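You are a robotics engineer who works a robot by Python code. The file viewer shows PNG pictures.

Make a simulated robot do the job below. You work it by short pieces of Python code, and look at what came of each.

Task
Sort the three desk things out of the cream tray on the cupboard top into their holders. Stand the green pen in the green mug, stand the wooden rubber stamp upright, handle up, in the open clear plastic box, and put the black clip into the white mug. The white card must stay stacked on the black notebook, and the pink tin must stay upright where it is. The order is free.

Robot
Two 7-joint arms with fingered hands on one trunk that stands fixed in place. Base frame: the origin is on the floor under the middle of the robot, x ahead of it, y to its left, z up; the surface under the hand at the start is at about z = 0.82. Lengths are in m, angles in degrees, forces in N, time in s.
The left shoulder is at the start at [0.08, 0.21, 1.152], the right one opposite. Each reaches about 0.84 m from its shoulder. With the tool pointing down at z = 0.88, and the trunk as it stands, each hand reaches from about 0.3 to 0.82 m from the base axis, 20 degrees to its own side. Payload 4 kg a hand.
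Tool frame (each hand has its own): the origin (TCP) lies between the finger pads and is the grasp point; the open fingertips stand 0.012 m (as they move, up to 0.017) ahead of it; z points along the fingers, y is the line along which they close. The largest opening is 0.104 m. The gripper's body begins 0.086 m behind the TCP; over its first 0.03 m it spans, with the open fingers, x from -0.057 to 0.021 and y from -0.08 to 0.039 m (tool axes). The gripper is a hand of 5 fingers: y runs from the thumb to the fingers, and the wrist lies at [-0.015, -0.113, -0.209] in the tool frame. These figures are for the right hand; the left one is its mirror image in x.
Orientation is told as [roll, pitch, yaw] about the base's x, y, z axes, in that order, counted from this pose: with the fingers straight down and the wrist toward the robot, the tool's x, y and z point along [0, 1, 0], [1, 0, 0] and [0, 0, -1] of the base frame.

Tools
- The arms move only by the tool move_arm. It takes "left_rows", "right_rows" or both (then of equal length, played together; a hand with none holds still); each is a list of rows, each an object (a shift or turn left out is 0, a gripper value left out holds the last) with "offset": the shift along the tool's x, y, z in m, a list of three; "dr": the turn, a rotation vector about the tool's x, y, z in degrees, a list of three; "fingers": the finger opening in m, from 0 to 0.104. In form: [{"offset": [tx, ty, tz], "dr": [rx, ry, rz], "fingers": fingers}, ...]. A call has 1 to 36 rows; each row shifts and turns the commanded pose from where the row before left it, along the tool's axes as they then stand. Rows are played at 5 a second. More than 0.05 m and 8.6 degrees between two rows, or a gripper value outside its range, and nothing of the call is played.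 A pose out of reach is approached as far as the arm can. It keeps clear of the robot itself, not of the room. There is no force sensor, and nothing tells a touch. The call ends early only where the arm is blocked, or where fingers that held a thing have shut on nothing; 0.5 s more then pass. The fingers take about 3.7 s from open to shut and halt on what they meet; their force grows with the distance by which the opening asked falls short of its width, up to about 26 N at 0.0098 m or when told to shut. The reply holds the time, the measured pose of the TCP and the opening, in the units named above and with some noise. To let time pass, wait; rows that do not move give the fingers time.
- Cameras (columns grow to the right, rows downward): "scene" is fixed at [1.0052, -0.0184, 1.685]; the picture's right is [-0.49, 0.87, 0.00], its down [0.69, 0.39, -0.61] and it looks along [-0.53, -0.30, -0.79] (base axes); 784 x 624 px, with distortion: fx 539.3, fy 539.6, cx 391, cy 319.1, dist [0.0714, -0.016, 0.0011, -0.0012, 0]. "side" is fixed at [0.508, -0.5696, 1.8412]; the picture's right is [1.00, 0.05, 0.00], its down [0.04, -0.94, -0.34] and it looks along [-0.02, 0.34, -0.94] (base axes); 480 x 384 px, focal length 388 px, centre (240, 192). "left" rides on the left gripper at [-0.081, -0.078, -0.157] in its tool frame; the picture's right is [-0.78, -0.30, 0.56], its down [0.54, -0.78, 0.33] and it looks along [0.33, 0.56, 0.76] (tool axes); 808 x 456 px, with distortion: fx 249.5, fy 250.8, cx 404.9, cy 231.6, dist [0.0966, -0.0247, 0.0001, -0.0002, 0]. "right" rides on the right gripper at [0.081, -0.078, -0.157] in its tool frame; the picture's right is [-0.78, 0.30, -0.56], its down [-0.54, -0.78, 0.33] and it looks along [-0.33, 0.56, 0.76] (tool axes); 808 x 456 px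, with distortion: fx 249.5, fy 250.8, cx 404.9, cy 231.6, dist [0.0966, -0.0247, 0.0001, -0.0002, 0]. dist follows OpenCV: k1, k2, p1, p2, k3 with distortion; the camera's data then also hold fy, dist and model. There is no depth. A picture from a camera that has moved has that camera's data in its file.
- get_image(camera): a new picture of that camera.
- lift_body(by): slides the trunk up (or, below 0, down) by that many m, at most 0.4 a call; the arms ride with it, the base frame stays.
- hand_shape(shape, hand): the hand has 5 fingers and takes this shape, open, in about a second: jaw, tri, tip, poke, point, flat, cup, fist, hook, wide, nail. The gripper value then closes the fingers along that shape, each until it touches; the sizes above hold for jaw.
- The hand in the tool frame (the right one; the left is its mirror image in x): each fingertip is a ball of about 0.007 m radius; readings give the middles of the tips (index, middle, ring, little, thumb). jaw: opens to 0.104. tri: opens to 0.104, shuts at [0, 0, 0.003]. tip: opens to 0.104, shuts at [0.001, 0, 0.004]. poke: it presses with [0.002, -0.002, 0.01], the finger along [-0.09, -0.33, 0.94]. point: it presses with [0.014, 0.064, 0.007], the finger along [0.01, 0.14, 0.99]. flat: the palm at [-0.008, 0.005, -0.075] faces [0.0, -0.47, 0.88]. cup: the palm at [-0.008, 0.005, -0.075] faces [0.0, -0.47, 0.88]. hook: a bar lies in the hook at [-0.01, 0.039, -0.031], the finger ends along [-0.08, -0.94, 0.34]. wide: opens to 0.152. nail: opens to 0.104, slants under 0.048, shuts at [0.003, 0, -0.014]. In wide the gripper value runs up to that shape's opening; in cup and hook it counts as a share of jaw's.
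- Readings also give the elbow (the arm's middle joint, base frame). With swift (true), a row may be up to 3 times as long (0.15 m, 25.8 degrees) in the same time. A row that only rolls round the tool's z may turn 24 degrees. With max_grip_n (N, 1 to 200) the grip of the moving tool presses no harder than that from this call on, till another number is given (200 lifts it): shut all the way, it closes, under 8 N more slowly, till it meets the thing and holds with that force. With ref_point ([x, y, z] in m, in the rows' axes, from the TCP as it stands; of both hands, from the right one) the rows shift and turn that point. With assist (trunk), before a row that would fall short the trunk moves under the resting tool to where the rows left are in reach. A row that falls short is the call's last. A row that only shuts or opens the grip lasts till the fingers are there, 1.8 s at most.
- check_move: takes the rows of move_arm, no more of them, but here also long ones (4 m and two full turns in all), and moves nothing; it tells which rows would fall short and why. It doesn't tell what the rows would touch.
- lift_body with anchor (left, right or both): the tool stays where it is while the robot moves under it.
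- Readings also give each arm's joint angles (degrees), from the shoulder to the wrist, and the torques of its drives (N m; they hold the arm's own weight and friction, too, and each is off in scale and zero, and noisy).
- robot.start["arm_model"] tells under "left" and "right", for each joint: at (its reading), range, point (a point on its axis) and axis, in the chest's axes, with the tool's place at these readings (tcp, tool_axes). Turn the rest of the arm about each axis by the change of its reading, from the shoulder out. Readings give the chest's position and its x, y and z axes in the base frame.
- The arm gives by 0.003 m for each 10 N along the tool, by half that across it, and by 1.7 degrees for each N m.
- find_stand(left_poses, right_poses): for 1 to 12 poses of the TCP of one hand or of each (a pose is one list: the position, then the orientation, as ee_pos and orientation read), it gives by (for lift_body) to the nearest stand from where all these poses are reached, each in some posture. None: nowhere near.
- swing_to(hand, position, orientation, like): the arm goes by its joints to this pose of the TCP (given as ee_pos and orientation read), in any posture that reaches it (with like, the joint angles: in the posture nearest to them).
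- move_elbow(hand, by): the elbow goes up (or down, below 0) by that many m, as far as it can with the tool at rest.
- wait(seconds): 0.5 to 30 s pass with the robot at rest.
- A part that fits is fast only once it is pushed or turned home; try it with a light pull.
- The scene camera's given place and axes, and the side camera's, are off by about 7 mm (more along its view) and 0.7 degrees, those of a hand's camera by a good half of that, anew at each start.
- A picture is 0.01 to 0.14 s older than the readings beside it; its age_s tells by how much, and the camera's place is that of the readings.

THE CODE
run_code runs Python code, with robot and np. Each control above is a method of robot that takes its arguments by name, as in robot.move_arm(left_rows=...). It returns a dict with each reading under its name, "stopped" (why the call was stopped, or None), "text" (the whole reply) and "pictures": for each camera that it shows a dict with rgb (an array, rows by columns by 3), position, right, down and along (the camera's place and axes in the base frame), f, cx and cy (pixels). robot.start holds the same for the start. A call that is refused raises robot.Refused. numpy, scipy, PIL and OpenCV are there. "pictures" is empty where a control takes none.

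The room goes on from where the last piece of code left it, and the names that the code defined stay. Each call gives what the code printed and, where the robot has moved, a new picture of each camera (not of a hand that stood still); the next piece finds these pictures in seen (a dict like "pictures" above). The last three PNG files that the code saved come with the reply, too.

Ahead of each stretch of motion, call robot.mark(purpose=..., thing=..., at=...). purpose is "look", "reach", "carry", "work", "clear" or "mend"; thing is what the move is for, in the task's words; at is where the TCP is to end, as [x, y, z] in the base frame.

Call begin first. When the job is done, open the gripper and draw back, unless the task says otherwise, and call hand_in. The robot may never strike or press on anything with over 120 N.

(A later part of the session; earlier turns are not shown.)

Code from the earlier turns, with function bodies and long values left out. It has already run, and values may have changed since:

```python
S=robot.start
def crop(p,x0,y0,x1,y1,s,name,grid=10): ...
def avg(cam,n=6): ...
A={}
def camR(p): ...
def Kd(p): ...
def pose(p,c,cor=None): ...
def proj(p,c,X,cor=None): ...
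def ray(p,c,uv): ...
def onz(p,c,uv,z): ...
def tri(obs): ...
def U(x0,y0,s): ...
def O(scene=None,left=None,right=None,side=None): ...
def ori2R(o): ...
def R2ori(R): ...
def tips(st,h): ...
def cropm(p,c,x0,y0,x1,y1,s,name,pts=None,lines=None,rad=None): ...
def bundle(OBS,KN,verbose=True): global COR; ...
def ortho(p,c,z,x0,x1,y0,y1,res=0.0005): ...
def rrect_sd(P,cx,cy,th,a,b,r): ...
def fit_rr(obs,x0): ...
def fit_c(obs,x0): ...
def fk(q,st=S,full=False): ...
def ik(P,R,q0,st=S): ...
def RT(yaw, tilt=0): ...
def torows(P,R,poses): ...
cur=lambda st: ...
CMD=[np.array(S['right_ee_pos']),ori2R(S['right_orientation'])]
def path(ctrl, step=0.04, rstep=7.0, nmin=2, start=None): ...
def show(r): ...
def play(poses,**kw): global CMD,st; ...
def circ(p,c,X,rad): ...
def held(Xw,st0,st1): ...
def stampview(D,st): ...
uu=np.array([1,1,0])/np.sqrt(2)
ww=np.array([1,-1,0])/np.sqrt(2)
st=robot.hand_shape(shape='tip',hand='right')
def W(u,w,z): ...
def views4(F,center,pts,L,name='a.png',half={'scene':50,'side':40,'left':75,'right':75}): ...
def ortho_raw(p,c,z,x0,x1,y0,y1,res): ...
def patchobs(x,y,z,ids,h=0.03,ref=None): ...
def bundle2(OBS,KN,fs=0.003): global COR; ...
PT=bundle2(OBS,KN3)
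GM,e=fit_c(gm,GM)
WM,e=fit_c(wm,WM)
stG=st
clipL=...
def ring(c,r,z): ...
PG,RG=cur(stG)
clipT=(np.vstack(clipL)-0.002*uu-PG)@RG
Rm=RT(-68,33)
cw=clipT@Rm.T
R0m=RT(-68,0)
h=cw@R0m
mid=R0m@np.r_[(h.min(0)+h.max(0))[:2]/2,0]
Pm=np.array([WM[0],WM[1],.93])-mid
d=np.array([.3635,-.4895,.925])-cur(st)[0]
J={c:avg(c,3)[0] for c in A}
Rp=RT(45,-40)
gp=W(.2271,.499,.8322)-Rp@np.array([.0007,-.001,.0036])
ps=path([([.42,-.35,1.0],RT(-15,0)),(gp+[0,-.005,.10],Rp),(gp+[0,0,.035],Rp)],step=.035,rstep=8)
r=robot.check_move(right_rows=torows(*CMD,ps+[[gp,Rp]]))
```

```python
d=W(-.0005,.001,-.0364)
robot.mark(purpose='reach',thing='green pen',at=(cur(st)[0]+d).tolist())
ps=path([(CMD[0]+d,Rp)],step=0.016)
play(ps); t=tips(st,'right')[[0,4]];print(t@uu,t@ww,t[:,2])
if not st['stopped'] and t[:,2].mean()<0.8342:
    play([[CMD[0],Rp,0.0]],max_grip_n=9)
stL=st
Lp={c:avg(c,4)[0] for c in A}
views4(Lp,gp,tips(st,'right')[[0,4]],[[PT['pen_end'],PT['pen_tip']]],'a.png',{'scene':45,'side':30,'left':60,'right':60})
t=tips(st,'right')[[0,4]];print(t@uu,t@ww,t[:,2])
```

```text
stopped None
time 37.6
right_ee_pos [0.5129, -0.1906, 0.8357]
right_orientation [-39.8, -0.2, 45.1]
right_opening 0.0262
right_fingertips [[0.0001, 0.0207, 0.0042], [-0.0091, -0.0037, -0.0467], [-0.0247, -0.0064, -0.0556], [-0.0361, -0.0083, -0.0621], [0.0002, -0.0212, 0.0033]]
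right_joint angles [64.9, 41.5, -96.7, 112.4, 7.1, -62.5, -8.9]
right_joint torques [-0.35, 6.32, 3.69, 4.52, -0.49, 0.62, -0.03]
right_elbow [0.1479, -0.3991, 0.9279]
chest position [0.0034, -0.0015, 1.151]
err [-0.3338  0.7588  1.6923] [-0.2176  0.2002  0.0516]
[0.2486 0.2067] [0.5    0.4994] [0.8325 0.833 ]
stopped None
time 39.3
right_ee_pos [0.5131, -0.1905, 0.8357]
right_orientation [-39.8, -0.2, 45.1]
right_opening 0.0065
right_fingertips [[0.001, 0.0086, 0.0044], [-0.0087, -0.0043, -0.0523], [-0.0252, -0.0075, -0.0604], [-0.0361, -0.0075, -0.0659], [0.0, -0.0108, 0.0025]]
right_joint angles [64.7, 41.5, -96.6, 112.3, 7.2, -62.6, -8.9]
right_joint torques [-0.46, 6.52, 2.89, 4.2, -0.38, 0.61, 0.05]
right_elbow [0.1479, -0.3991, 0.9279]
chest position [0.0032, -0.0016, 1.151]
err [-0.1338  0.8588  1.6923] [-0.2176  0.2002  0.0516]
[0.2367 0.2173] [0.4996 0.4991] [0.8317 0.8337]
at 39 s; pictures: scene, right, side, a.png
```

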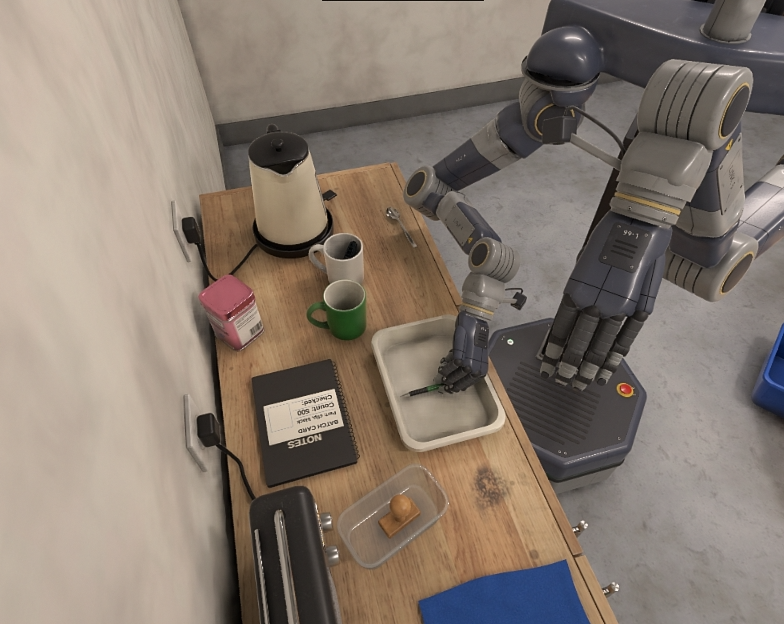

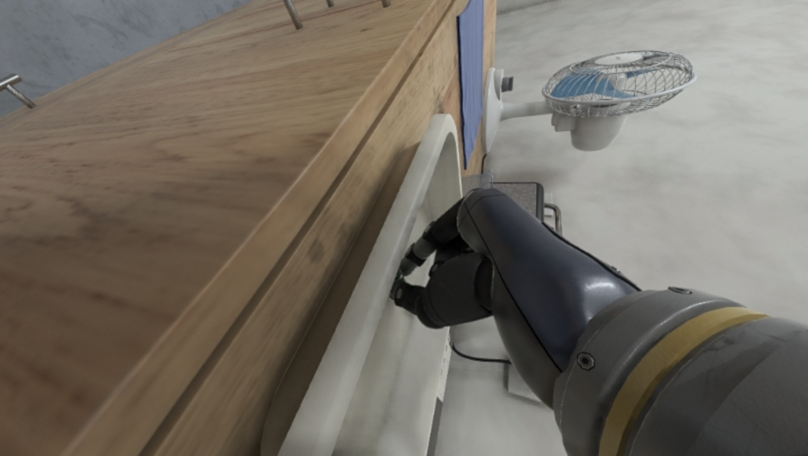

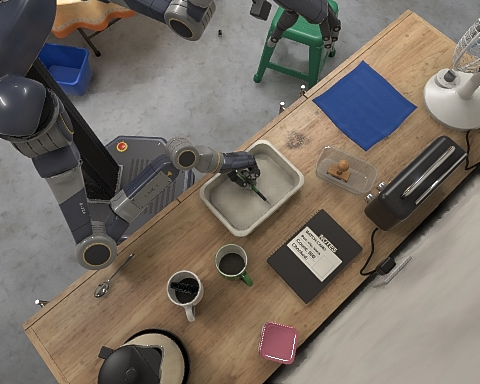

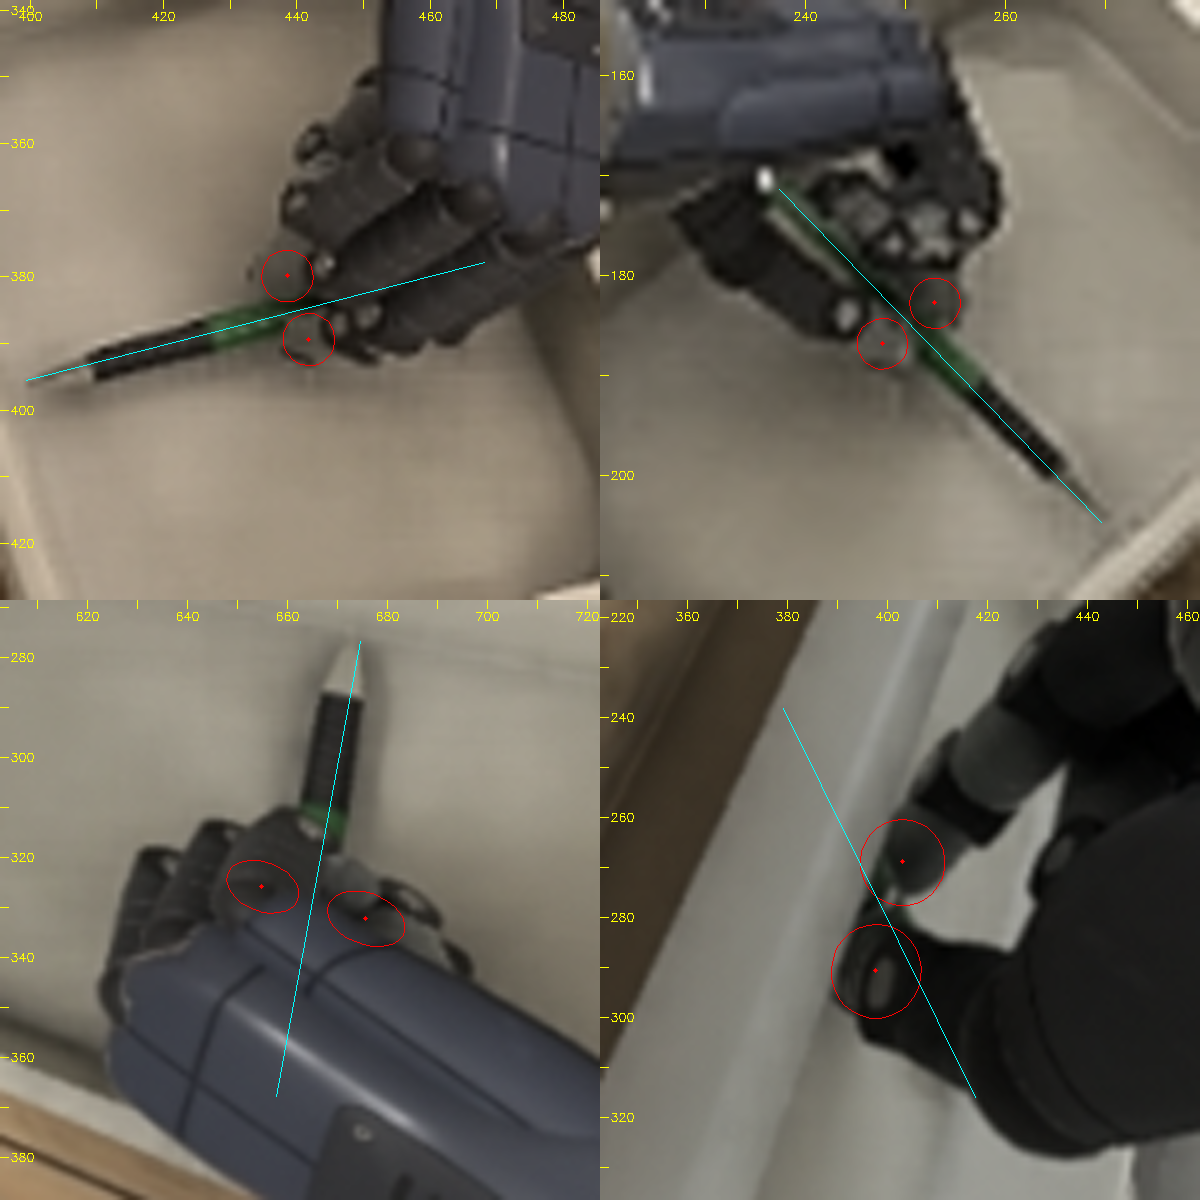

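```python
robot.mark(purpose='carry',thing='green pen',at=[0.472,-0.418,0.93])
P=CMD[0]
ps=[[P+[0,0,h],Rp,None] for h in (.004,.012,.020,.032,.046,.056)]
play(ps); stM=st
M={c:avg(c,4)[0] for c in A}
views4(M,cur(st)[0],tips(st,'right')[[0,4]],[held([PT['pen_end'],PT['pen_tip']],stL,st)],'a.png',{'scene':55,'side':35,'left':75,'right':75})
```

```text
stopped stopped in row 6 (right hand): the held thing left the tool; the commanded pose is now the measured one
time 40.8
right_ee_pos [0.5119, -0.1911, 0.8852]
right_orientation [-39.8, -0.1, 45.1]
right_opening 0.0003
right_fingertips [[0.0018, 0.0047, 0.004], [-0.0094, -0.0038, -0.0484], [-0.0253, -0.0079, -0.0559], [-0.0359, -0.0076, -0.0619], [-0.0001, -0.0055, 0.0033]]
right_joint angles [59.5, 47.0, -88.5, 116.7, 14.2, -70.5, -9.0]
right_joint torques [-0.89, 8.06, 3.79, 3.9, -0.61, 0.75, -0.06]
right_elbow [0.1755, -0.4092, 0.9488]
chest position [0.0035, -0.0016, 1.1515]
err [-1.3338  0.2588 -4.8077] [-0.1409  0.2001 -0.0126]
time: 40.8
left_ee_pos: [0.5969, -0.025, 1.203]
left_orientation: [0.1, 0.2, 0.2]
left_opening: 0.1035
left_shape: jaw
left_fingertips: [[-0.0059, 0.0586, 0.0032], [0.0109, 0.0596, 0.0034], [0.0281, 0.06, -0.0001], [0.0436, 0.0569, -0.019], [0.0001, -0.0591, 0.0018]]
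left_joint angles: [-24.3, 95.1, -8.8, 50.2, -7.3, -111.6, 21.5]
left_joint torques: [0.14, 13.33, 0.55, 2.82, -0.28, 0.62, -0.02]
left_elbow: [0.3568, 0.0906, 1.1579]
right_ee_pos: [0.5119, -0.1911, 0.8852]
right_orientation: [-39.8, -0.1, 45.1]
right_opening: 0.0003
right_shape: tip
right_fingertips: [[0.0018, 0.0047, 0.004], [-0.0094, -0.0038, -0.0484], [-0.0253, -0.0079, -0.0559], [-0.0359, -0.0076, -0.0619], [-0.0001, -0.0055, 0.0033]]
right_joint angles: [59.5, 47.0, -88.5, 116.7, 14.2, -70.5, -9.0]
right_joint torques: [-0.89, 8.06, 3.79, 3.9, -0.61, 0.75, -0.06]
right_elbow: [0.1755, -0.4092, 0.9488]
right joints allow a turn about the tool's z of: [230.0, -220.0]
trunk travel left (down, up): [-0.527, 0.313]
chest position: [0.0035, -0.0016, 1.1515]
chest axes: [[1.0, 0.0, -0.0027], [0.0, 1.0, 0.0011], [0.0027, -0.0011, 1.0]]
stopped in row 6 (right hand): the held thing left the tool; the commanded pose is now the measured one
at 41 s; pictures: scene, right, side, a.png
```

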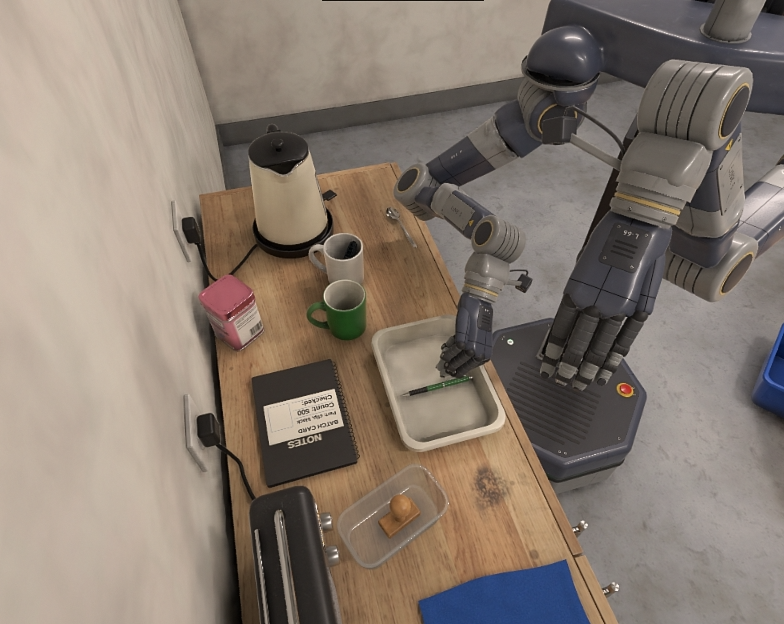

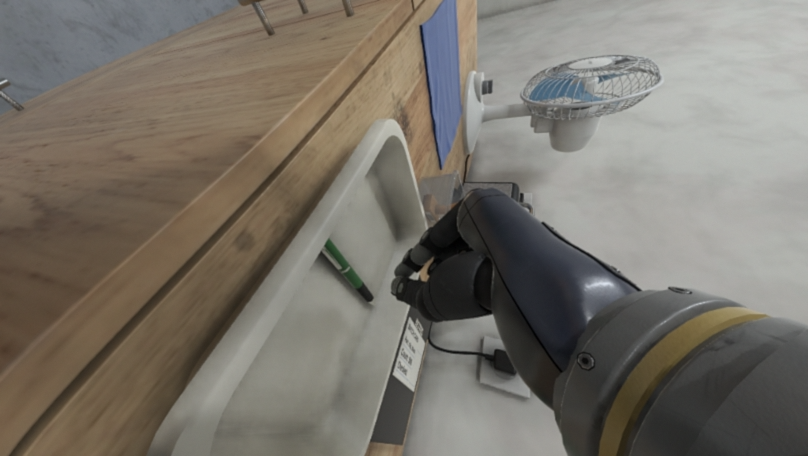

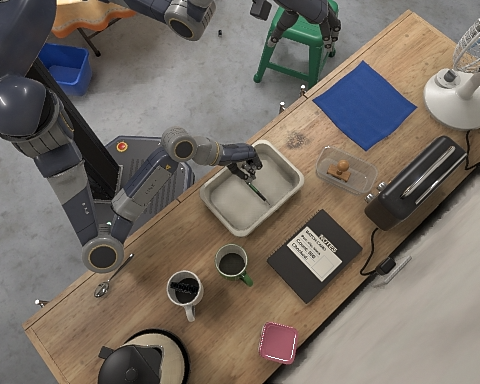

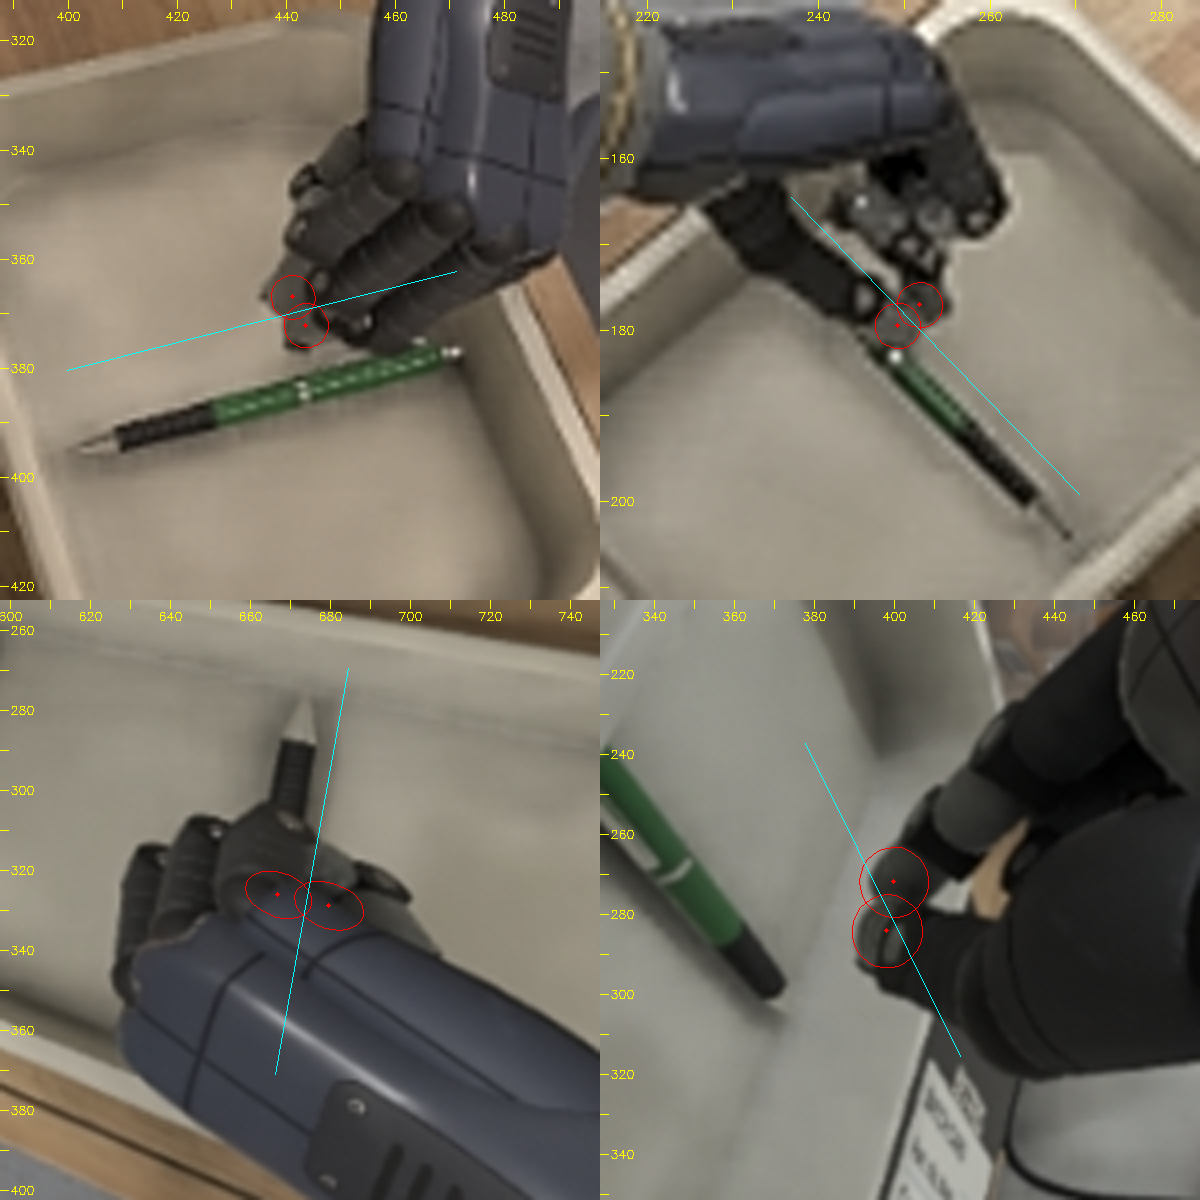

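```python
robot.mark(purpose='mend',thing='green pen',at=W(.2275,.499,.822).tolist())
st=robot.hand_shape(shape='nail',hand='right'); show(st)
CMD=list(cur(st))
Rn=RT(45,0)
ps=path([(W(.2275,.499,.888),RT(45,-15)),(W(.2275,.499,.858),Rn)],step=.025,rstep=8)
ps[0][2]=0.022
play(ps)
N={c:avg(c,4)[0] for c in A}; stN=st
views4(N,W(.2275,.499,.85),tips(st,'right'),[[PT['pen_end'],PT['pen_tip']]],'a.png',{'scene':45,'side':30,'left':60,'right':60})
t=tips(st,'right')[[0,4]];print(t@uu,t@ww,t[:,2])
```

```text
stopped None
time 41.7
right_ee_pos [0.512, -0.191, 0.8848]
right_orientation [-39.8, -0.1, 45.1]
right_opening 0.0942
right_fingertips [[0.001, 0.0542, 0.0042], [-0.0094, -0.0038, -0.0484], [-0.0253, -0.0079, -0.0559], [-0.0359, -0.0076, -0.0619], [0.0005, -0.0561, 0.0028]]
right_joint angles [59.5, 46.9, -88.6, 116.6, 14.1, -70.5, -9.0]
right_joint torques [-0.49, 7.78, 3.72, 4.22, -0.65, 0.77, 0.02]
right_elbow [0.1755, -0.4092, 0.9488]
chest position [0.0035, -0.0016, 1.1515]
stopped None
time 43.6
right_ee_pos [0.5143, -0.1933, 0.8579]
right_orientation [0.0, 0.0, 44.9]
right_opening 0.0261
right_fingertips [[0.0023, 0.0187, -0.0143], [-0.0094, -0.0038, -0.0484], [-0.0253, -0.0079, -0.0559], [-0.0359, -0.0076, -0.0619], [0.0016, -0.0218, -0.0148]]
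right_joint angles [55.9, 51.1, -68.8, 94.6, 63.0, -74.4, -20.4]
right_joint torques [-0.52, 9.91, 4.05, 3.34, 0.26, 0.89, -0.08]
right_elbow [0.1911, -0.4099, 0.9587]
chest position [0.0037, -0.0018, 1.1515]
err [ 0.5869 -1.3205 -0.1   ] [0.  0.  0.1]
[0.2457 0.2052] [0.4981 0.4987] [0.8722 0.8727]
at 44 s; pictures: scene, right, side, a.png
```

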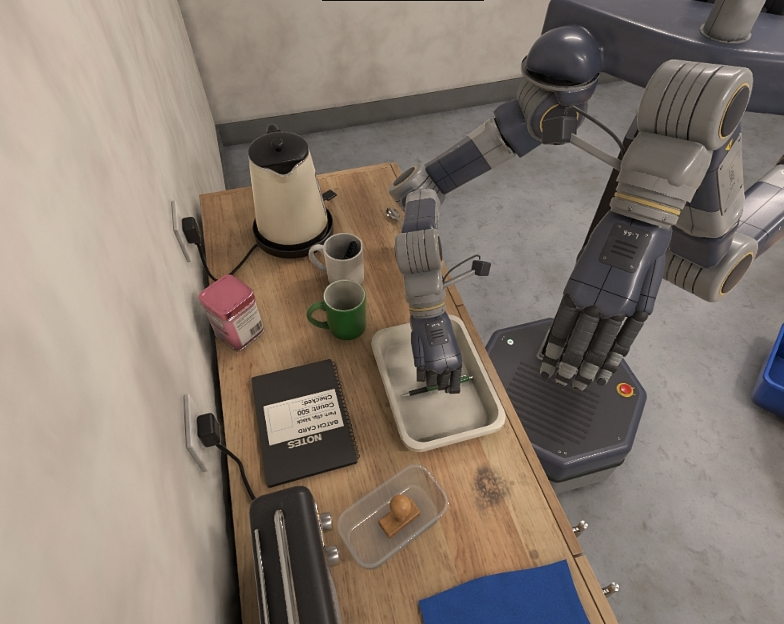

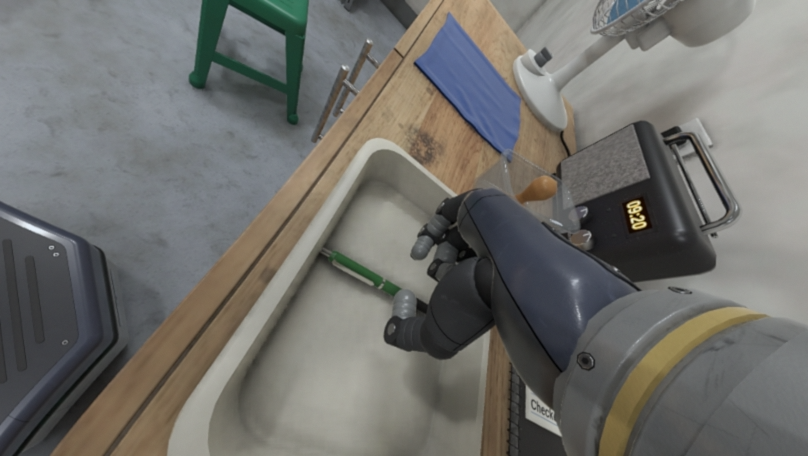

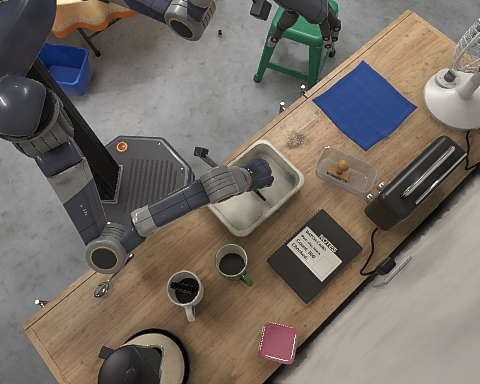

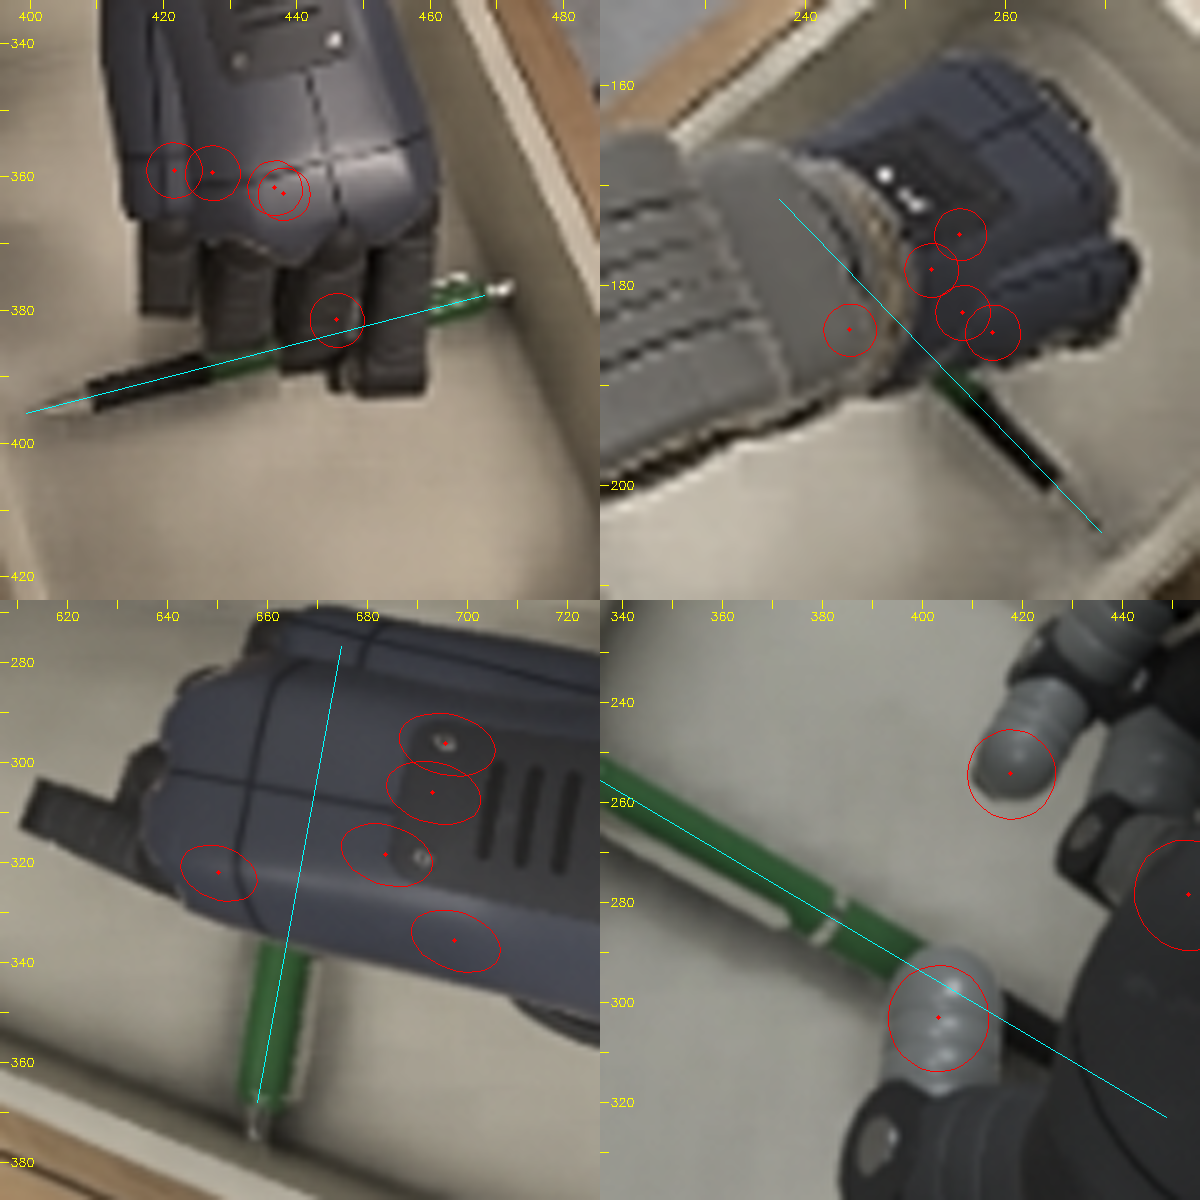

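```python
d=W(.0014,-.0005,-.0413)
robot.mark(purpose='mend',thing='green pen',at=(cur(st)[0]+d).tolist())
ps=path([(CMD[0]+d,Rn)],step=0.016)
play(ps); t=tips(st,'right')[[0,4]];print(t@uu,t@ww,t[:,2])
if not st['stopped'] and t[:,2].mean()<0.838:
    play([[CMD[0],Rn,0.0]],max_grip_n=5)
stL=st
Lp={c:avg(c,4)[0] for c in A}
views4(Lp,gp,tips(st,'right')[[0,4]],[[PT['pen_end'],PT['pen_tip']]],'a.png',{'scene':45,'side':30,'left':60,'right':60})
crop(Lp['right'],350,220,470,340,8,'b.png')
t=tips(st,'right')[[0,4]];print(t@uu,t@ww,t[:,2])
```

```text
stopped None
time 44.9
right_ee_pos [0.5159, -0.1926, 0.8173]
right_orientation [0.0, 0.0, 44.9]
right_opening 0.0227
right_fingertips [[0.0033, 0.0185, -0.014], [-0.0086, -0.0038, -0.0474], [-0.0247, -0.0067, -0.0568], [-0.0359, -0.0076, -0.0619], [0.0026, -0.0187, -0.0155]]
right_joint angles [57.2, 47.0, -72.5, 91.5, 60.4, -69.5, -24.1]
right_joint torques [-0.23, 9.9, 4.2, 4.24, 0.24, 0.81, -0.06]
right_elbow [0.1804, -0.4016, 0.9423]
chest position [0.0028, -0.0008, 1.1529]
err [ 1.5505 -1.964   0.6   ] [ 0.  -0.   0.1]
[0.2471 0.2099] [0.4977 0.4984] [0.8313 0.8328]
stopped None
time 46.6
right_ee_pos [0.5158, -0.1926, 0.8175]
right_orientation [0.0, 0.0, 44.9]
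right_opening 0.0054
right_fingertips [[0.0043, 0.0081, -0.0148], [-0.008, -0.0041, -0.052], [-0.0247, -0.0072, -0.0594], [-0.0364, -0.0085, -0.0661], [0.0014, -0.0122, -0.0149]]
right_joint angles [57.2, 47.0, -72.5, 91.6, 60.4, -69.5, -24.0]
right_joint torques [-0.42, 9.95, 4.21, 4.56, 0.34, 0.75, -0.05]
right_elbow [0.1804, -0.4016, 0.9423]
chest position [0.0027, -0.0008, 1.1529]
err [ 1.4505 -1.964   0.8   ] [0.  0.  0.1]
[0.2366 0.2163] [0.4966 0.4995] [0.8323 0.8324]
at 47 s; pictures: scene, right, side, a.png, b.png
```

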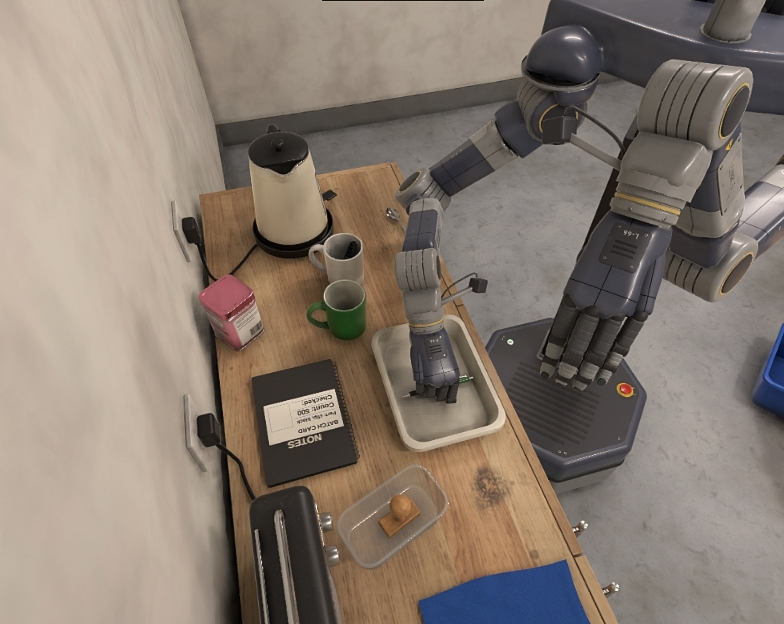

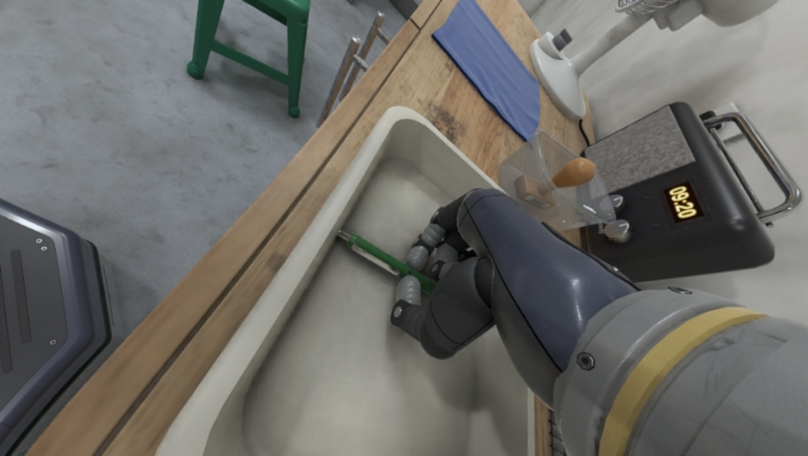

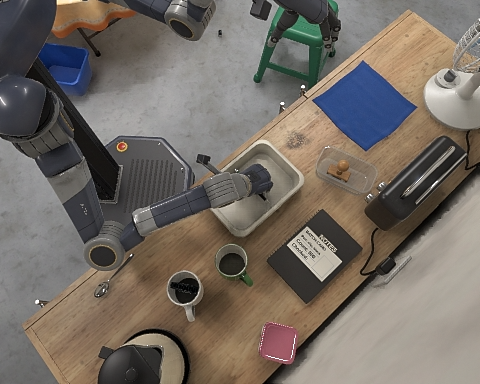

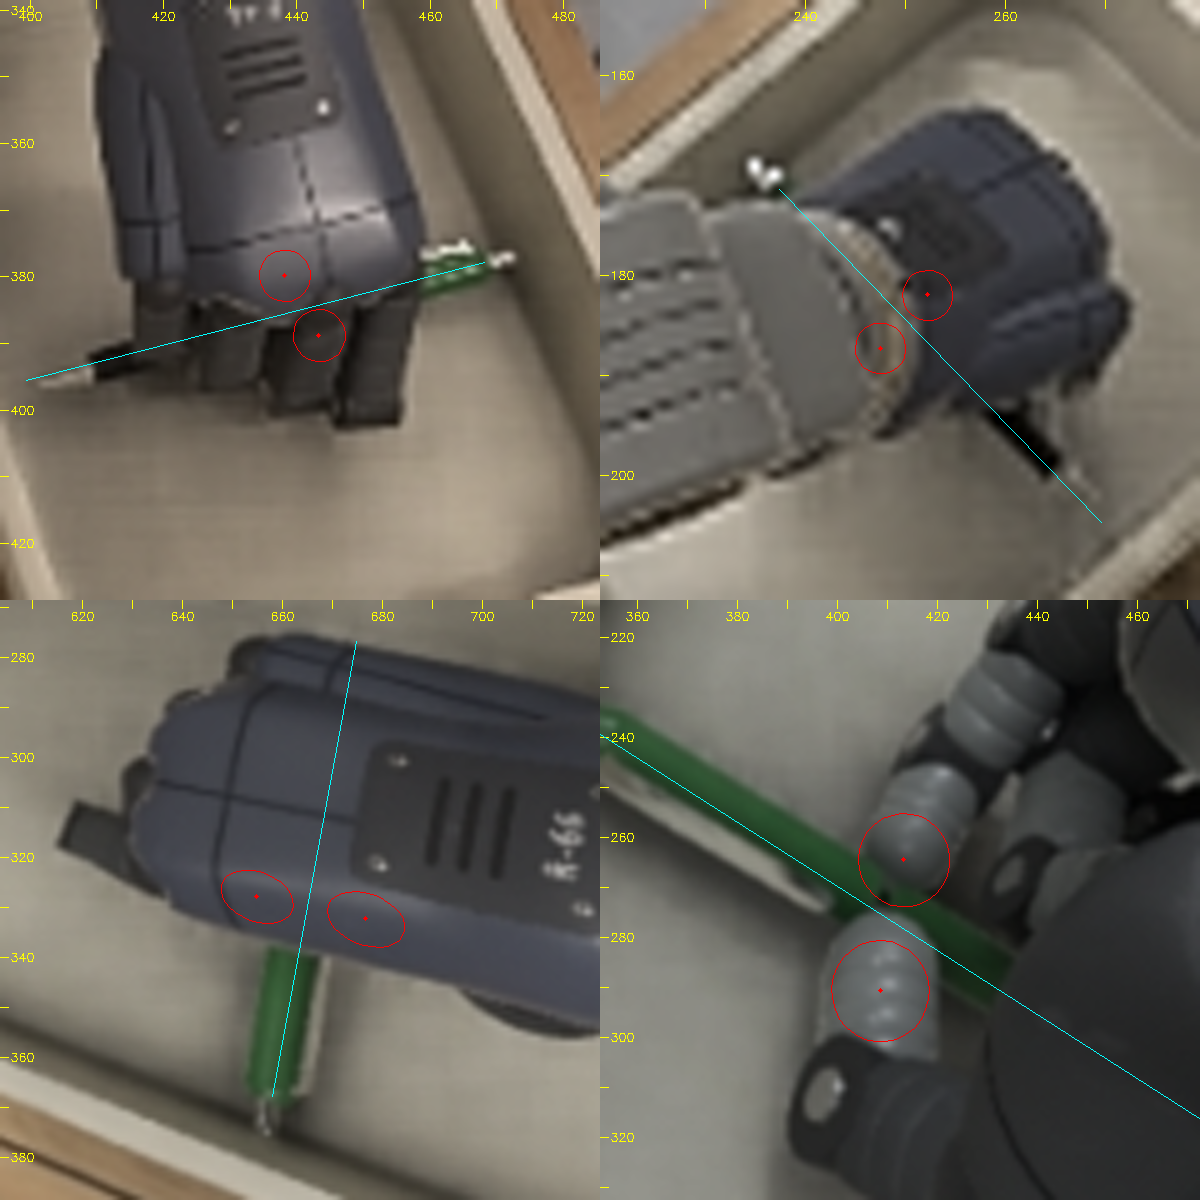

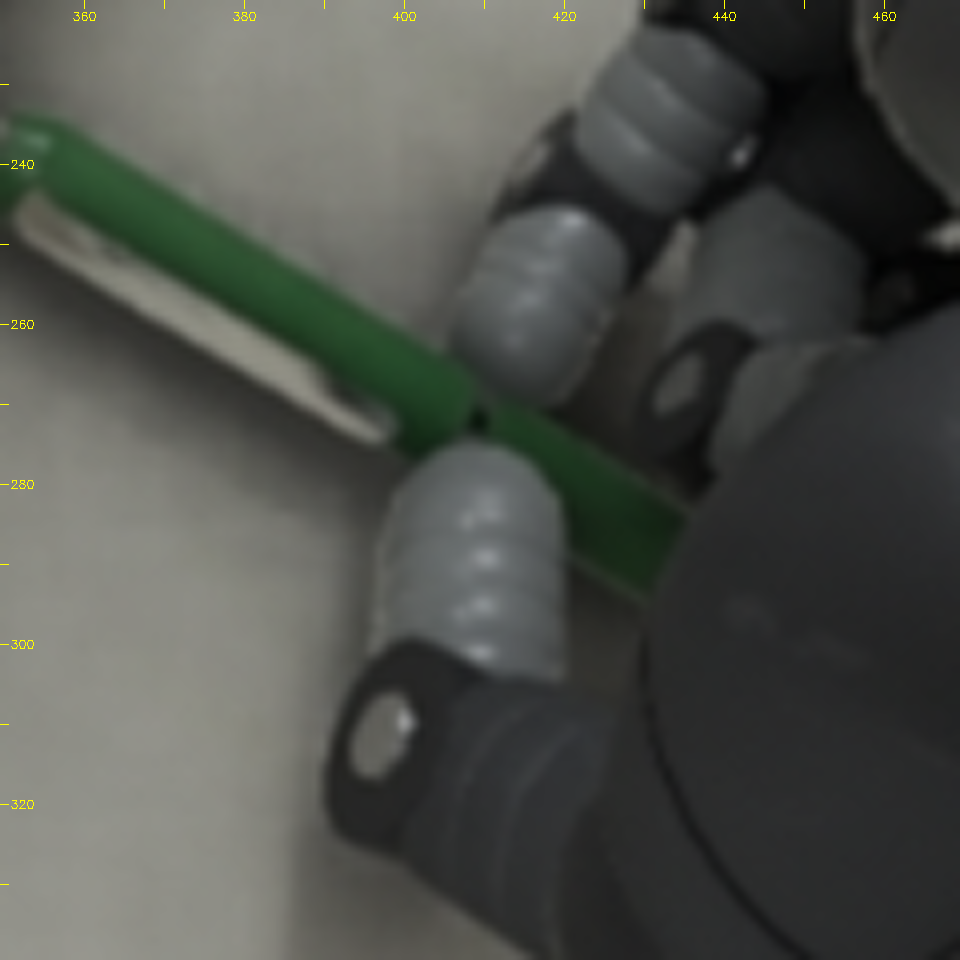

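```python
robot.mark(purpose='carry',thing='green pen',at=[0.48,-0.41,0.96])
P=CMD[0]
ps=[[P+[0,0,h],Rn,None] for h in (.004,.012,.020,.028,.036,.044)]
play(ps); stM=st
M={c:avg(c,4)[0] for c in A}
views4(M,cur(st)[0],tips(st,'right')[[0,4]],[held([PT['pen_end'],PT['pen_tip']],stL,st)],'a.png',{'scene':55,'side':35,'left':75,'right':75})
crop(M['right'],350,220,470,340,8,'b.png')
```

```text
stopped None
time 48.3
right_ee_pos [0.5151, -0.1897, 0.8602]
right_orientation [-0.1, 0.0, 44.9]
right_opening 0.0049
right_fingertips [[0.0043, 0.0081, -0.0148], [-0.008, -0.0027, -0.0566], [-0.0245, -0.0058, -0.0627], [-0.0366, -0.0057, -0.069], [0.0014, -0.0122, -0.0149]]
right_joint angles [55.5, 51.4, -68.6, 94.6, 63.0, -74.5, -20.0]
right_joint torques [0.03, 10.69, 4.55, 3.64, 0.39, 0.78, -0.1]
right_elbow [0.1959, -0.4108, 0.9602]
chest position [0.0028, -0.0009, 1.1529]
err [ 0.7505  0.936  -0.5   ] [ 0.0001 -0.1     0.1   ]
at 48 s; pictures: scene, right, side, a.png, b.png
```

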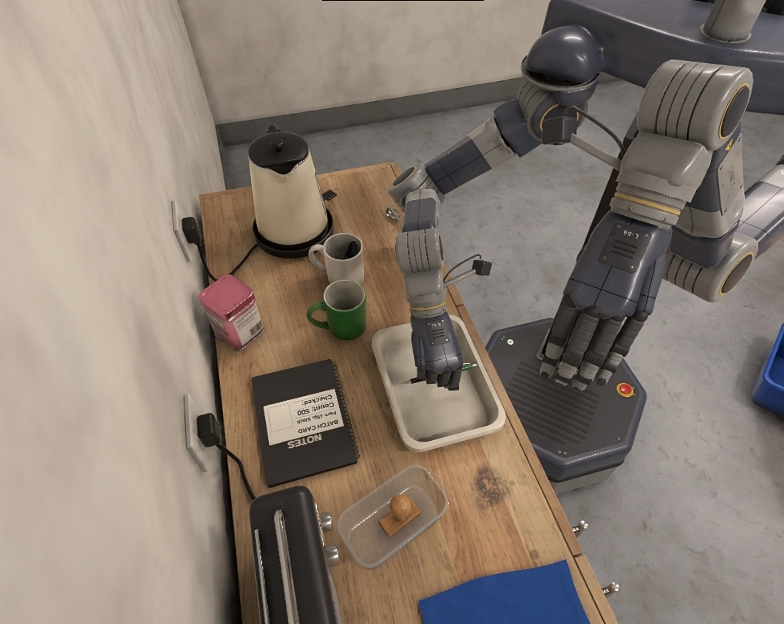

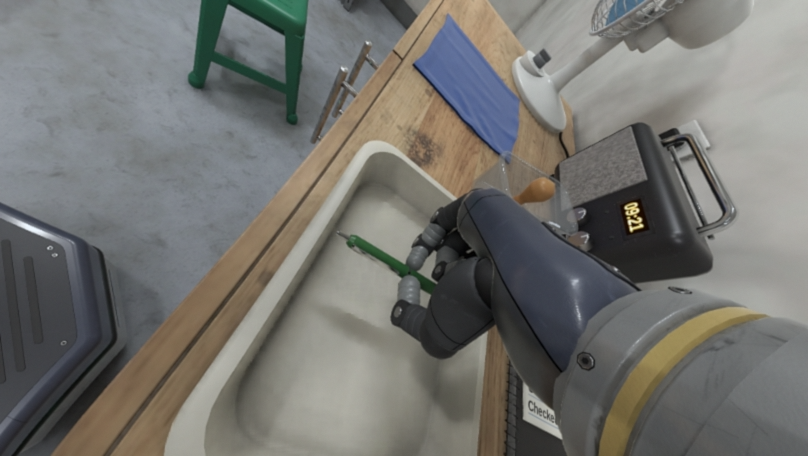

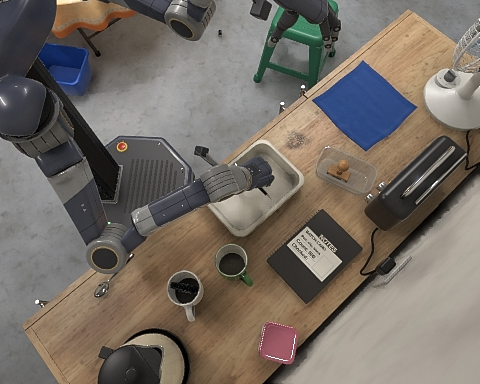

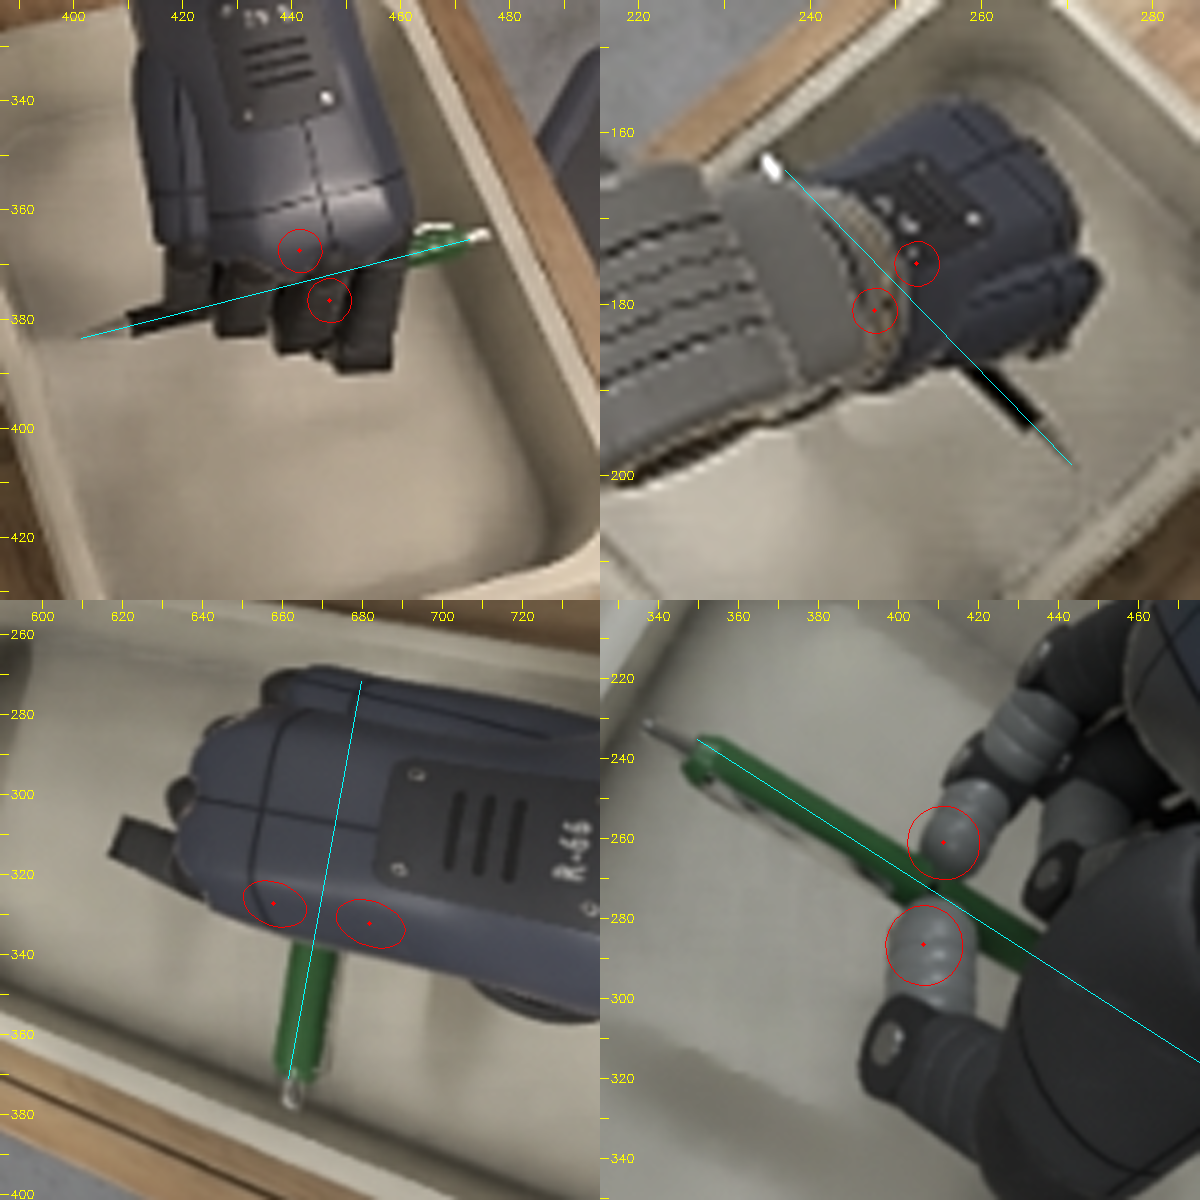

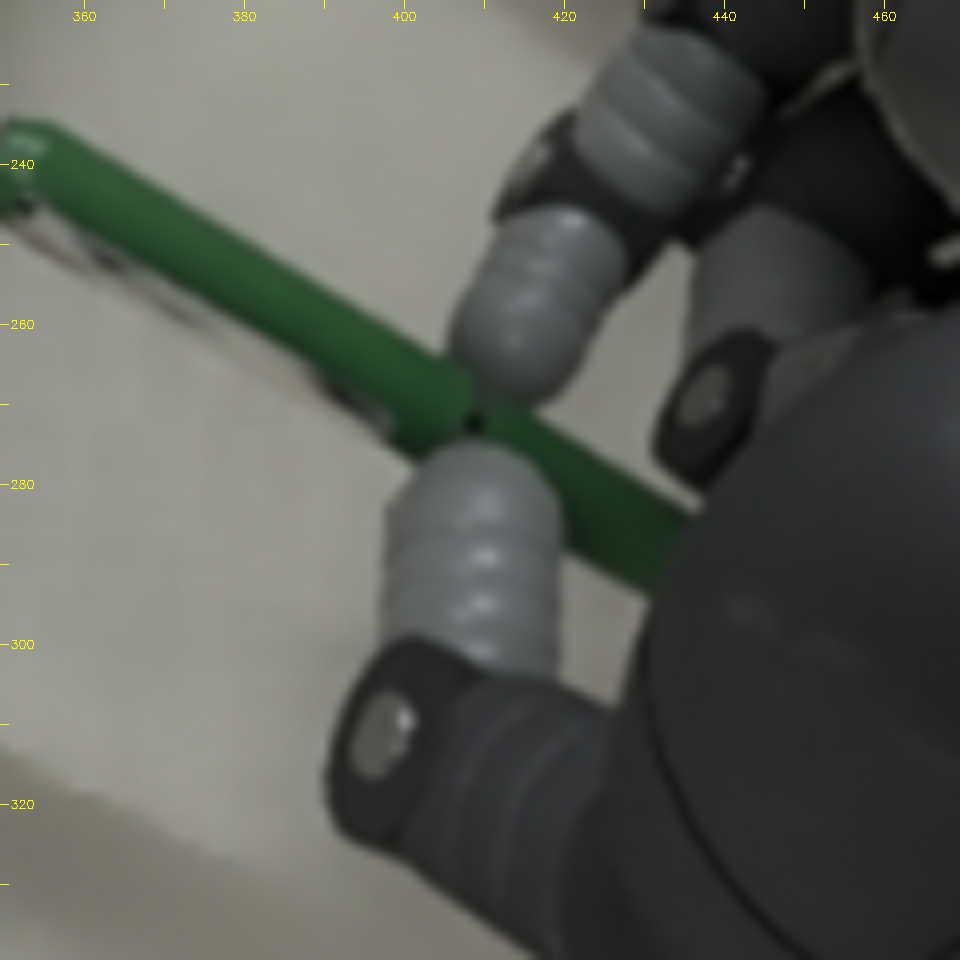

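```python
PL,RL=cur(stL); penT=(np.array([PT['pen_end']-0.009*ww,PT['pen_tip']])-PL)@RL; print(penT)
Rg=RT(-52,73); pw=penT@Rg.T; mid=(pw[1]+pw.mean(0))/2
Pg=np.array([GM[0]-mid[0],GM[1]-mid[1],GM[2]+.047]); print(Pg,Pg+pw)
ps=path([([.513,-.195,.94],RT(38,6)),([.505,-.28,1.02],RT(-25,50)),(Pg+[0,0,.068],Rg),(Pg+[0,0,.04],Rg)],step=.03,rstep=7)
for p in ps: print(p[0],R2ori(p[1]).round(0),(p[0]+penT@p[1].T)[1],p[0]+p[1]@[-.015,-.113,-.209])
r=robot.check_move(right_rows=torows(*CMD,ps+[[Pg,Rg]])); print(r['text'])
q=np.array(st['right_joint angles'])
for p in ps[::3]+[[Pg,Rg]]:
    q,e=ik(p[0],p[1],q); print(q.round(0),fk(q,S,True)[2][3])
```

```text
[[ 0.0644 -0.0014 -0.015 ]
 [-0.0756 -0.0011 -0.0131]]
[ 0.4947 -0.4016  0.9637] [[ 0.4974 -0.3977  1.0297]
 [ 0.4667 -0.422   0.8952]]
[ 0.5141 -0.1915  0.8724] [ 1. -0. 44.] [ 0.5658 -0.247   0.8842] [ 0.4451 -0.2835  1.0809]
[ 0.5136 -0.1948  0.8958] [ 4. -1. 40.] [ 0.5622 -0.2536  0.9041] [ 0.4434 -0.2913  1.1018]
[ 0.5127 -0.2011  0.9206] [ 8. -2. 35.] [ 0.5557 -0.2646  0.9236] [ 0.4378 -0.3052  1.1212]
[ 0.5119 -0.208   0.9384] [12. -4. 29.] [ 0.5488 -0.2753  0.936 ] [ 0.4302 -0.319   1.1325]
[ 0.5112 -0.2153  0.9522] [16. -5. 24.] [ 0.5414 -0.2854  0.9443] [ 0.4213 -0.332   1.1392]
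[ 0.5104 -0.2227  0.9634] [20. -6. 18.] [ 0.5338 -0.2946  0.95  ] [ 0.4114 -0.3439  1.1428]
[ 0.5097 -0.2303  0.9726] [24. -6. 12.] [ 0.5261 -0.3029  0.9538] [ 0.4007 -0.3544  1.1441]
[ 0.509  -0.238   0.9805] [28. -6.  6.] [ 0.5183 -0.3102  0.9562] [ 0.3896 -0.3635  1.1438]
[ 0.5082 -0.2462  0.9876] [32. -6.  0.] [ 0.5106 -0.317   0.9581] [ 0.378  -0.3716  1.1426]
[ 0.5074 -0.2552  0.9946] [37. -6. -6.] [ 0.5031 -0.3235  0.9599] [ 0.366  -0.3789  1.1408]
[ 0.5064 -0.2653  1.0013] [ 41.  -5. -11.] [ 0.4959 -0.3301  0.9617] [ 0.3535 -0.3856  1.1385]
[ 0.5054 -0.2766  1.0077] [ 45.  -4. -17.] [ 0.4892 -0.3371  0.9633] [ 0.3408 -0.3919  1.1353]
[ 0.5043 -0.2896  1.0136] [ 49.  -4. -23.] [ 0.4831 -0.3449  0.9648] [ 0.3279 -0.3979  1.1312]
[ 0.503  -0.3046  1.0189] [ 54.  -3. -28.] [ 0.4778 -0.354   0.9658] [ 0.3149 -0.4041  1.1257]
[ 0.5014 -0.3223  1.0232] [ 58.  -2. -34.] [ 0.4735 -0.3655  0.9662] [ 0.3019 -0.411   1.118 ]
[ 0.4996 -0.3437  1.0261] [ 62.  -2. -39.] [ 0.4706 -0.3806  0.9654] [ 0.289  -0.4197  1.1071]
[ 0.4976 -0.3667  1.0267] [ 67.  -1. -44.] [ 0.4686 -0.3972  0.9626] [ 0.2776 -0.4283  1.0935]
[ 0.4959 -0.3874  1.0229] [ 70.  -1. -49.] [ 0.4673 -0.412   0.956 ] [ 0.269  -0.4346  1.0775]
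[ 0.4948 -0.3998  1.0123] [ 73.  -0. -52.] [ 0.4668 -0.4208  0.944 ] [ 0.2647 -0.4378  1.06  ]
[ 0.4947 -0.4016  1.0037] [ 73.   0. -52.] [ 0.4667 -0.422   0.9352] [ 0.2642 -0.4383  1.0505]
every row is in reach
right fingertips at the last pose, as now bent (base frame): [[0.491, -0.416, 0.971], [0.449, -0.435, 0.972], [0.439, -0.439, 0.958], [0.431, -0.445, 0.948], [0.477, -0.401, 0.969]]
[ 55.  53. -67.  94.  64. -76. -18.] [ 0.1993 -0.4118  0.9635]
[ 57.  56. -59.  97.  70. -80.  -3.] [ 0.1961 -0.4233  0.9746]
[ 63.  53. -53. 101.  70. -80.  12.] [ 0.1722 -0.4228  0.9604]
[ 68.  47. -49. 105.  68. -79.  27.] [ 0.1457 -0.4114  0.9383]
[ 73.  40. -45. 110.  63. -76.  40.] [ 0.12   -0.3895  0.9137]
[ 79.  31. -41. 113.  59. -71.  47.] [ 0.0954 -0.3522  0.8869]
[ 83.  21. -37. 111.  58. -62.  46.] [ 0.0794 -0.3025  0.8652]
[ 84.  13. -38. 107.  60. -58.  34.] [ 0.0729 -0.2648  0.8556]
at 48 s; pictures: scene, side
```

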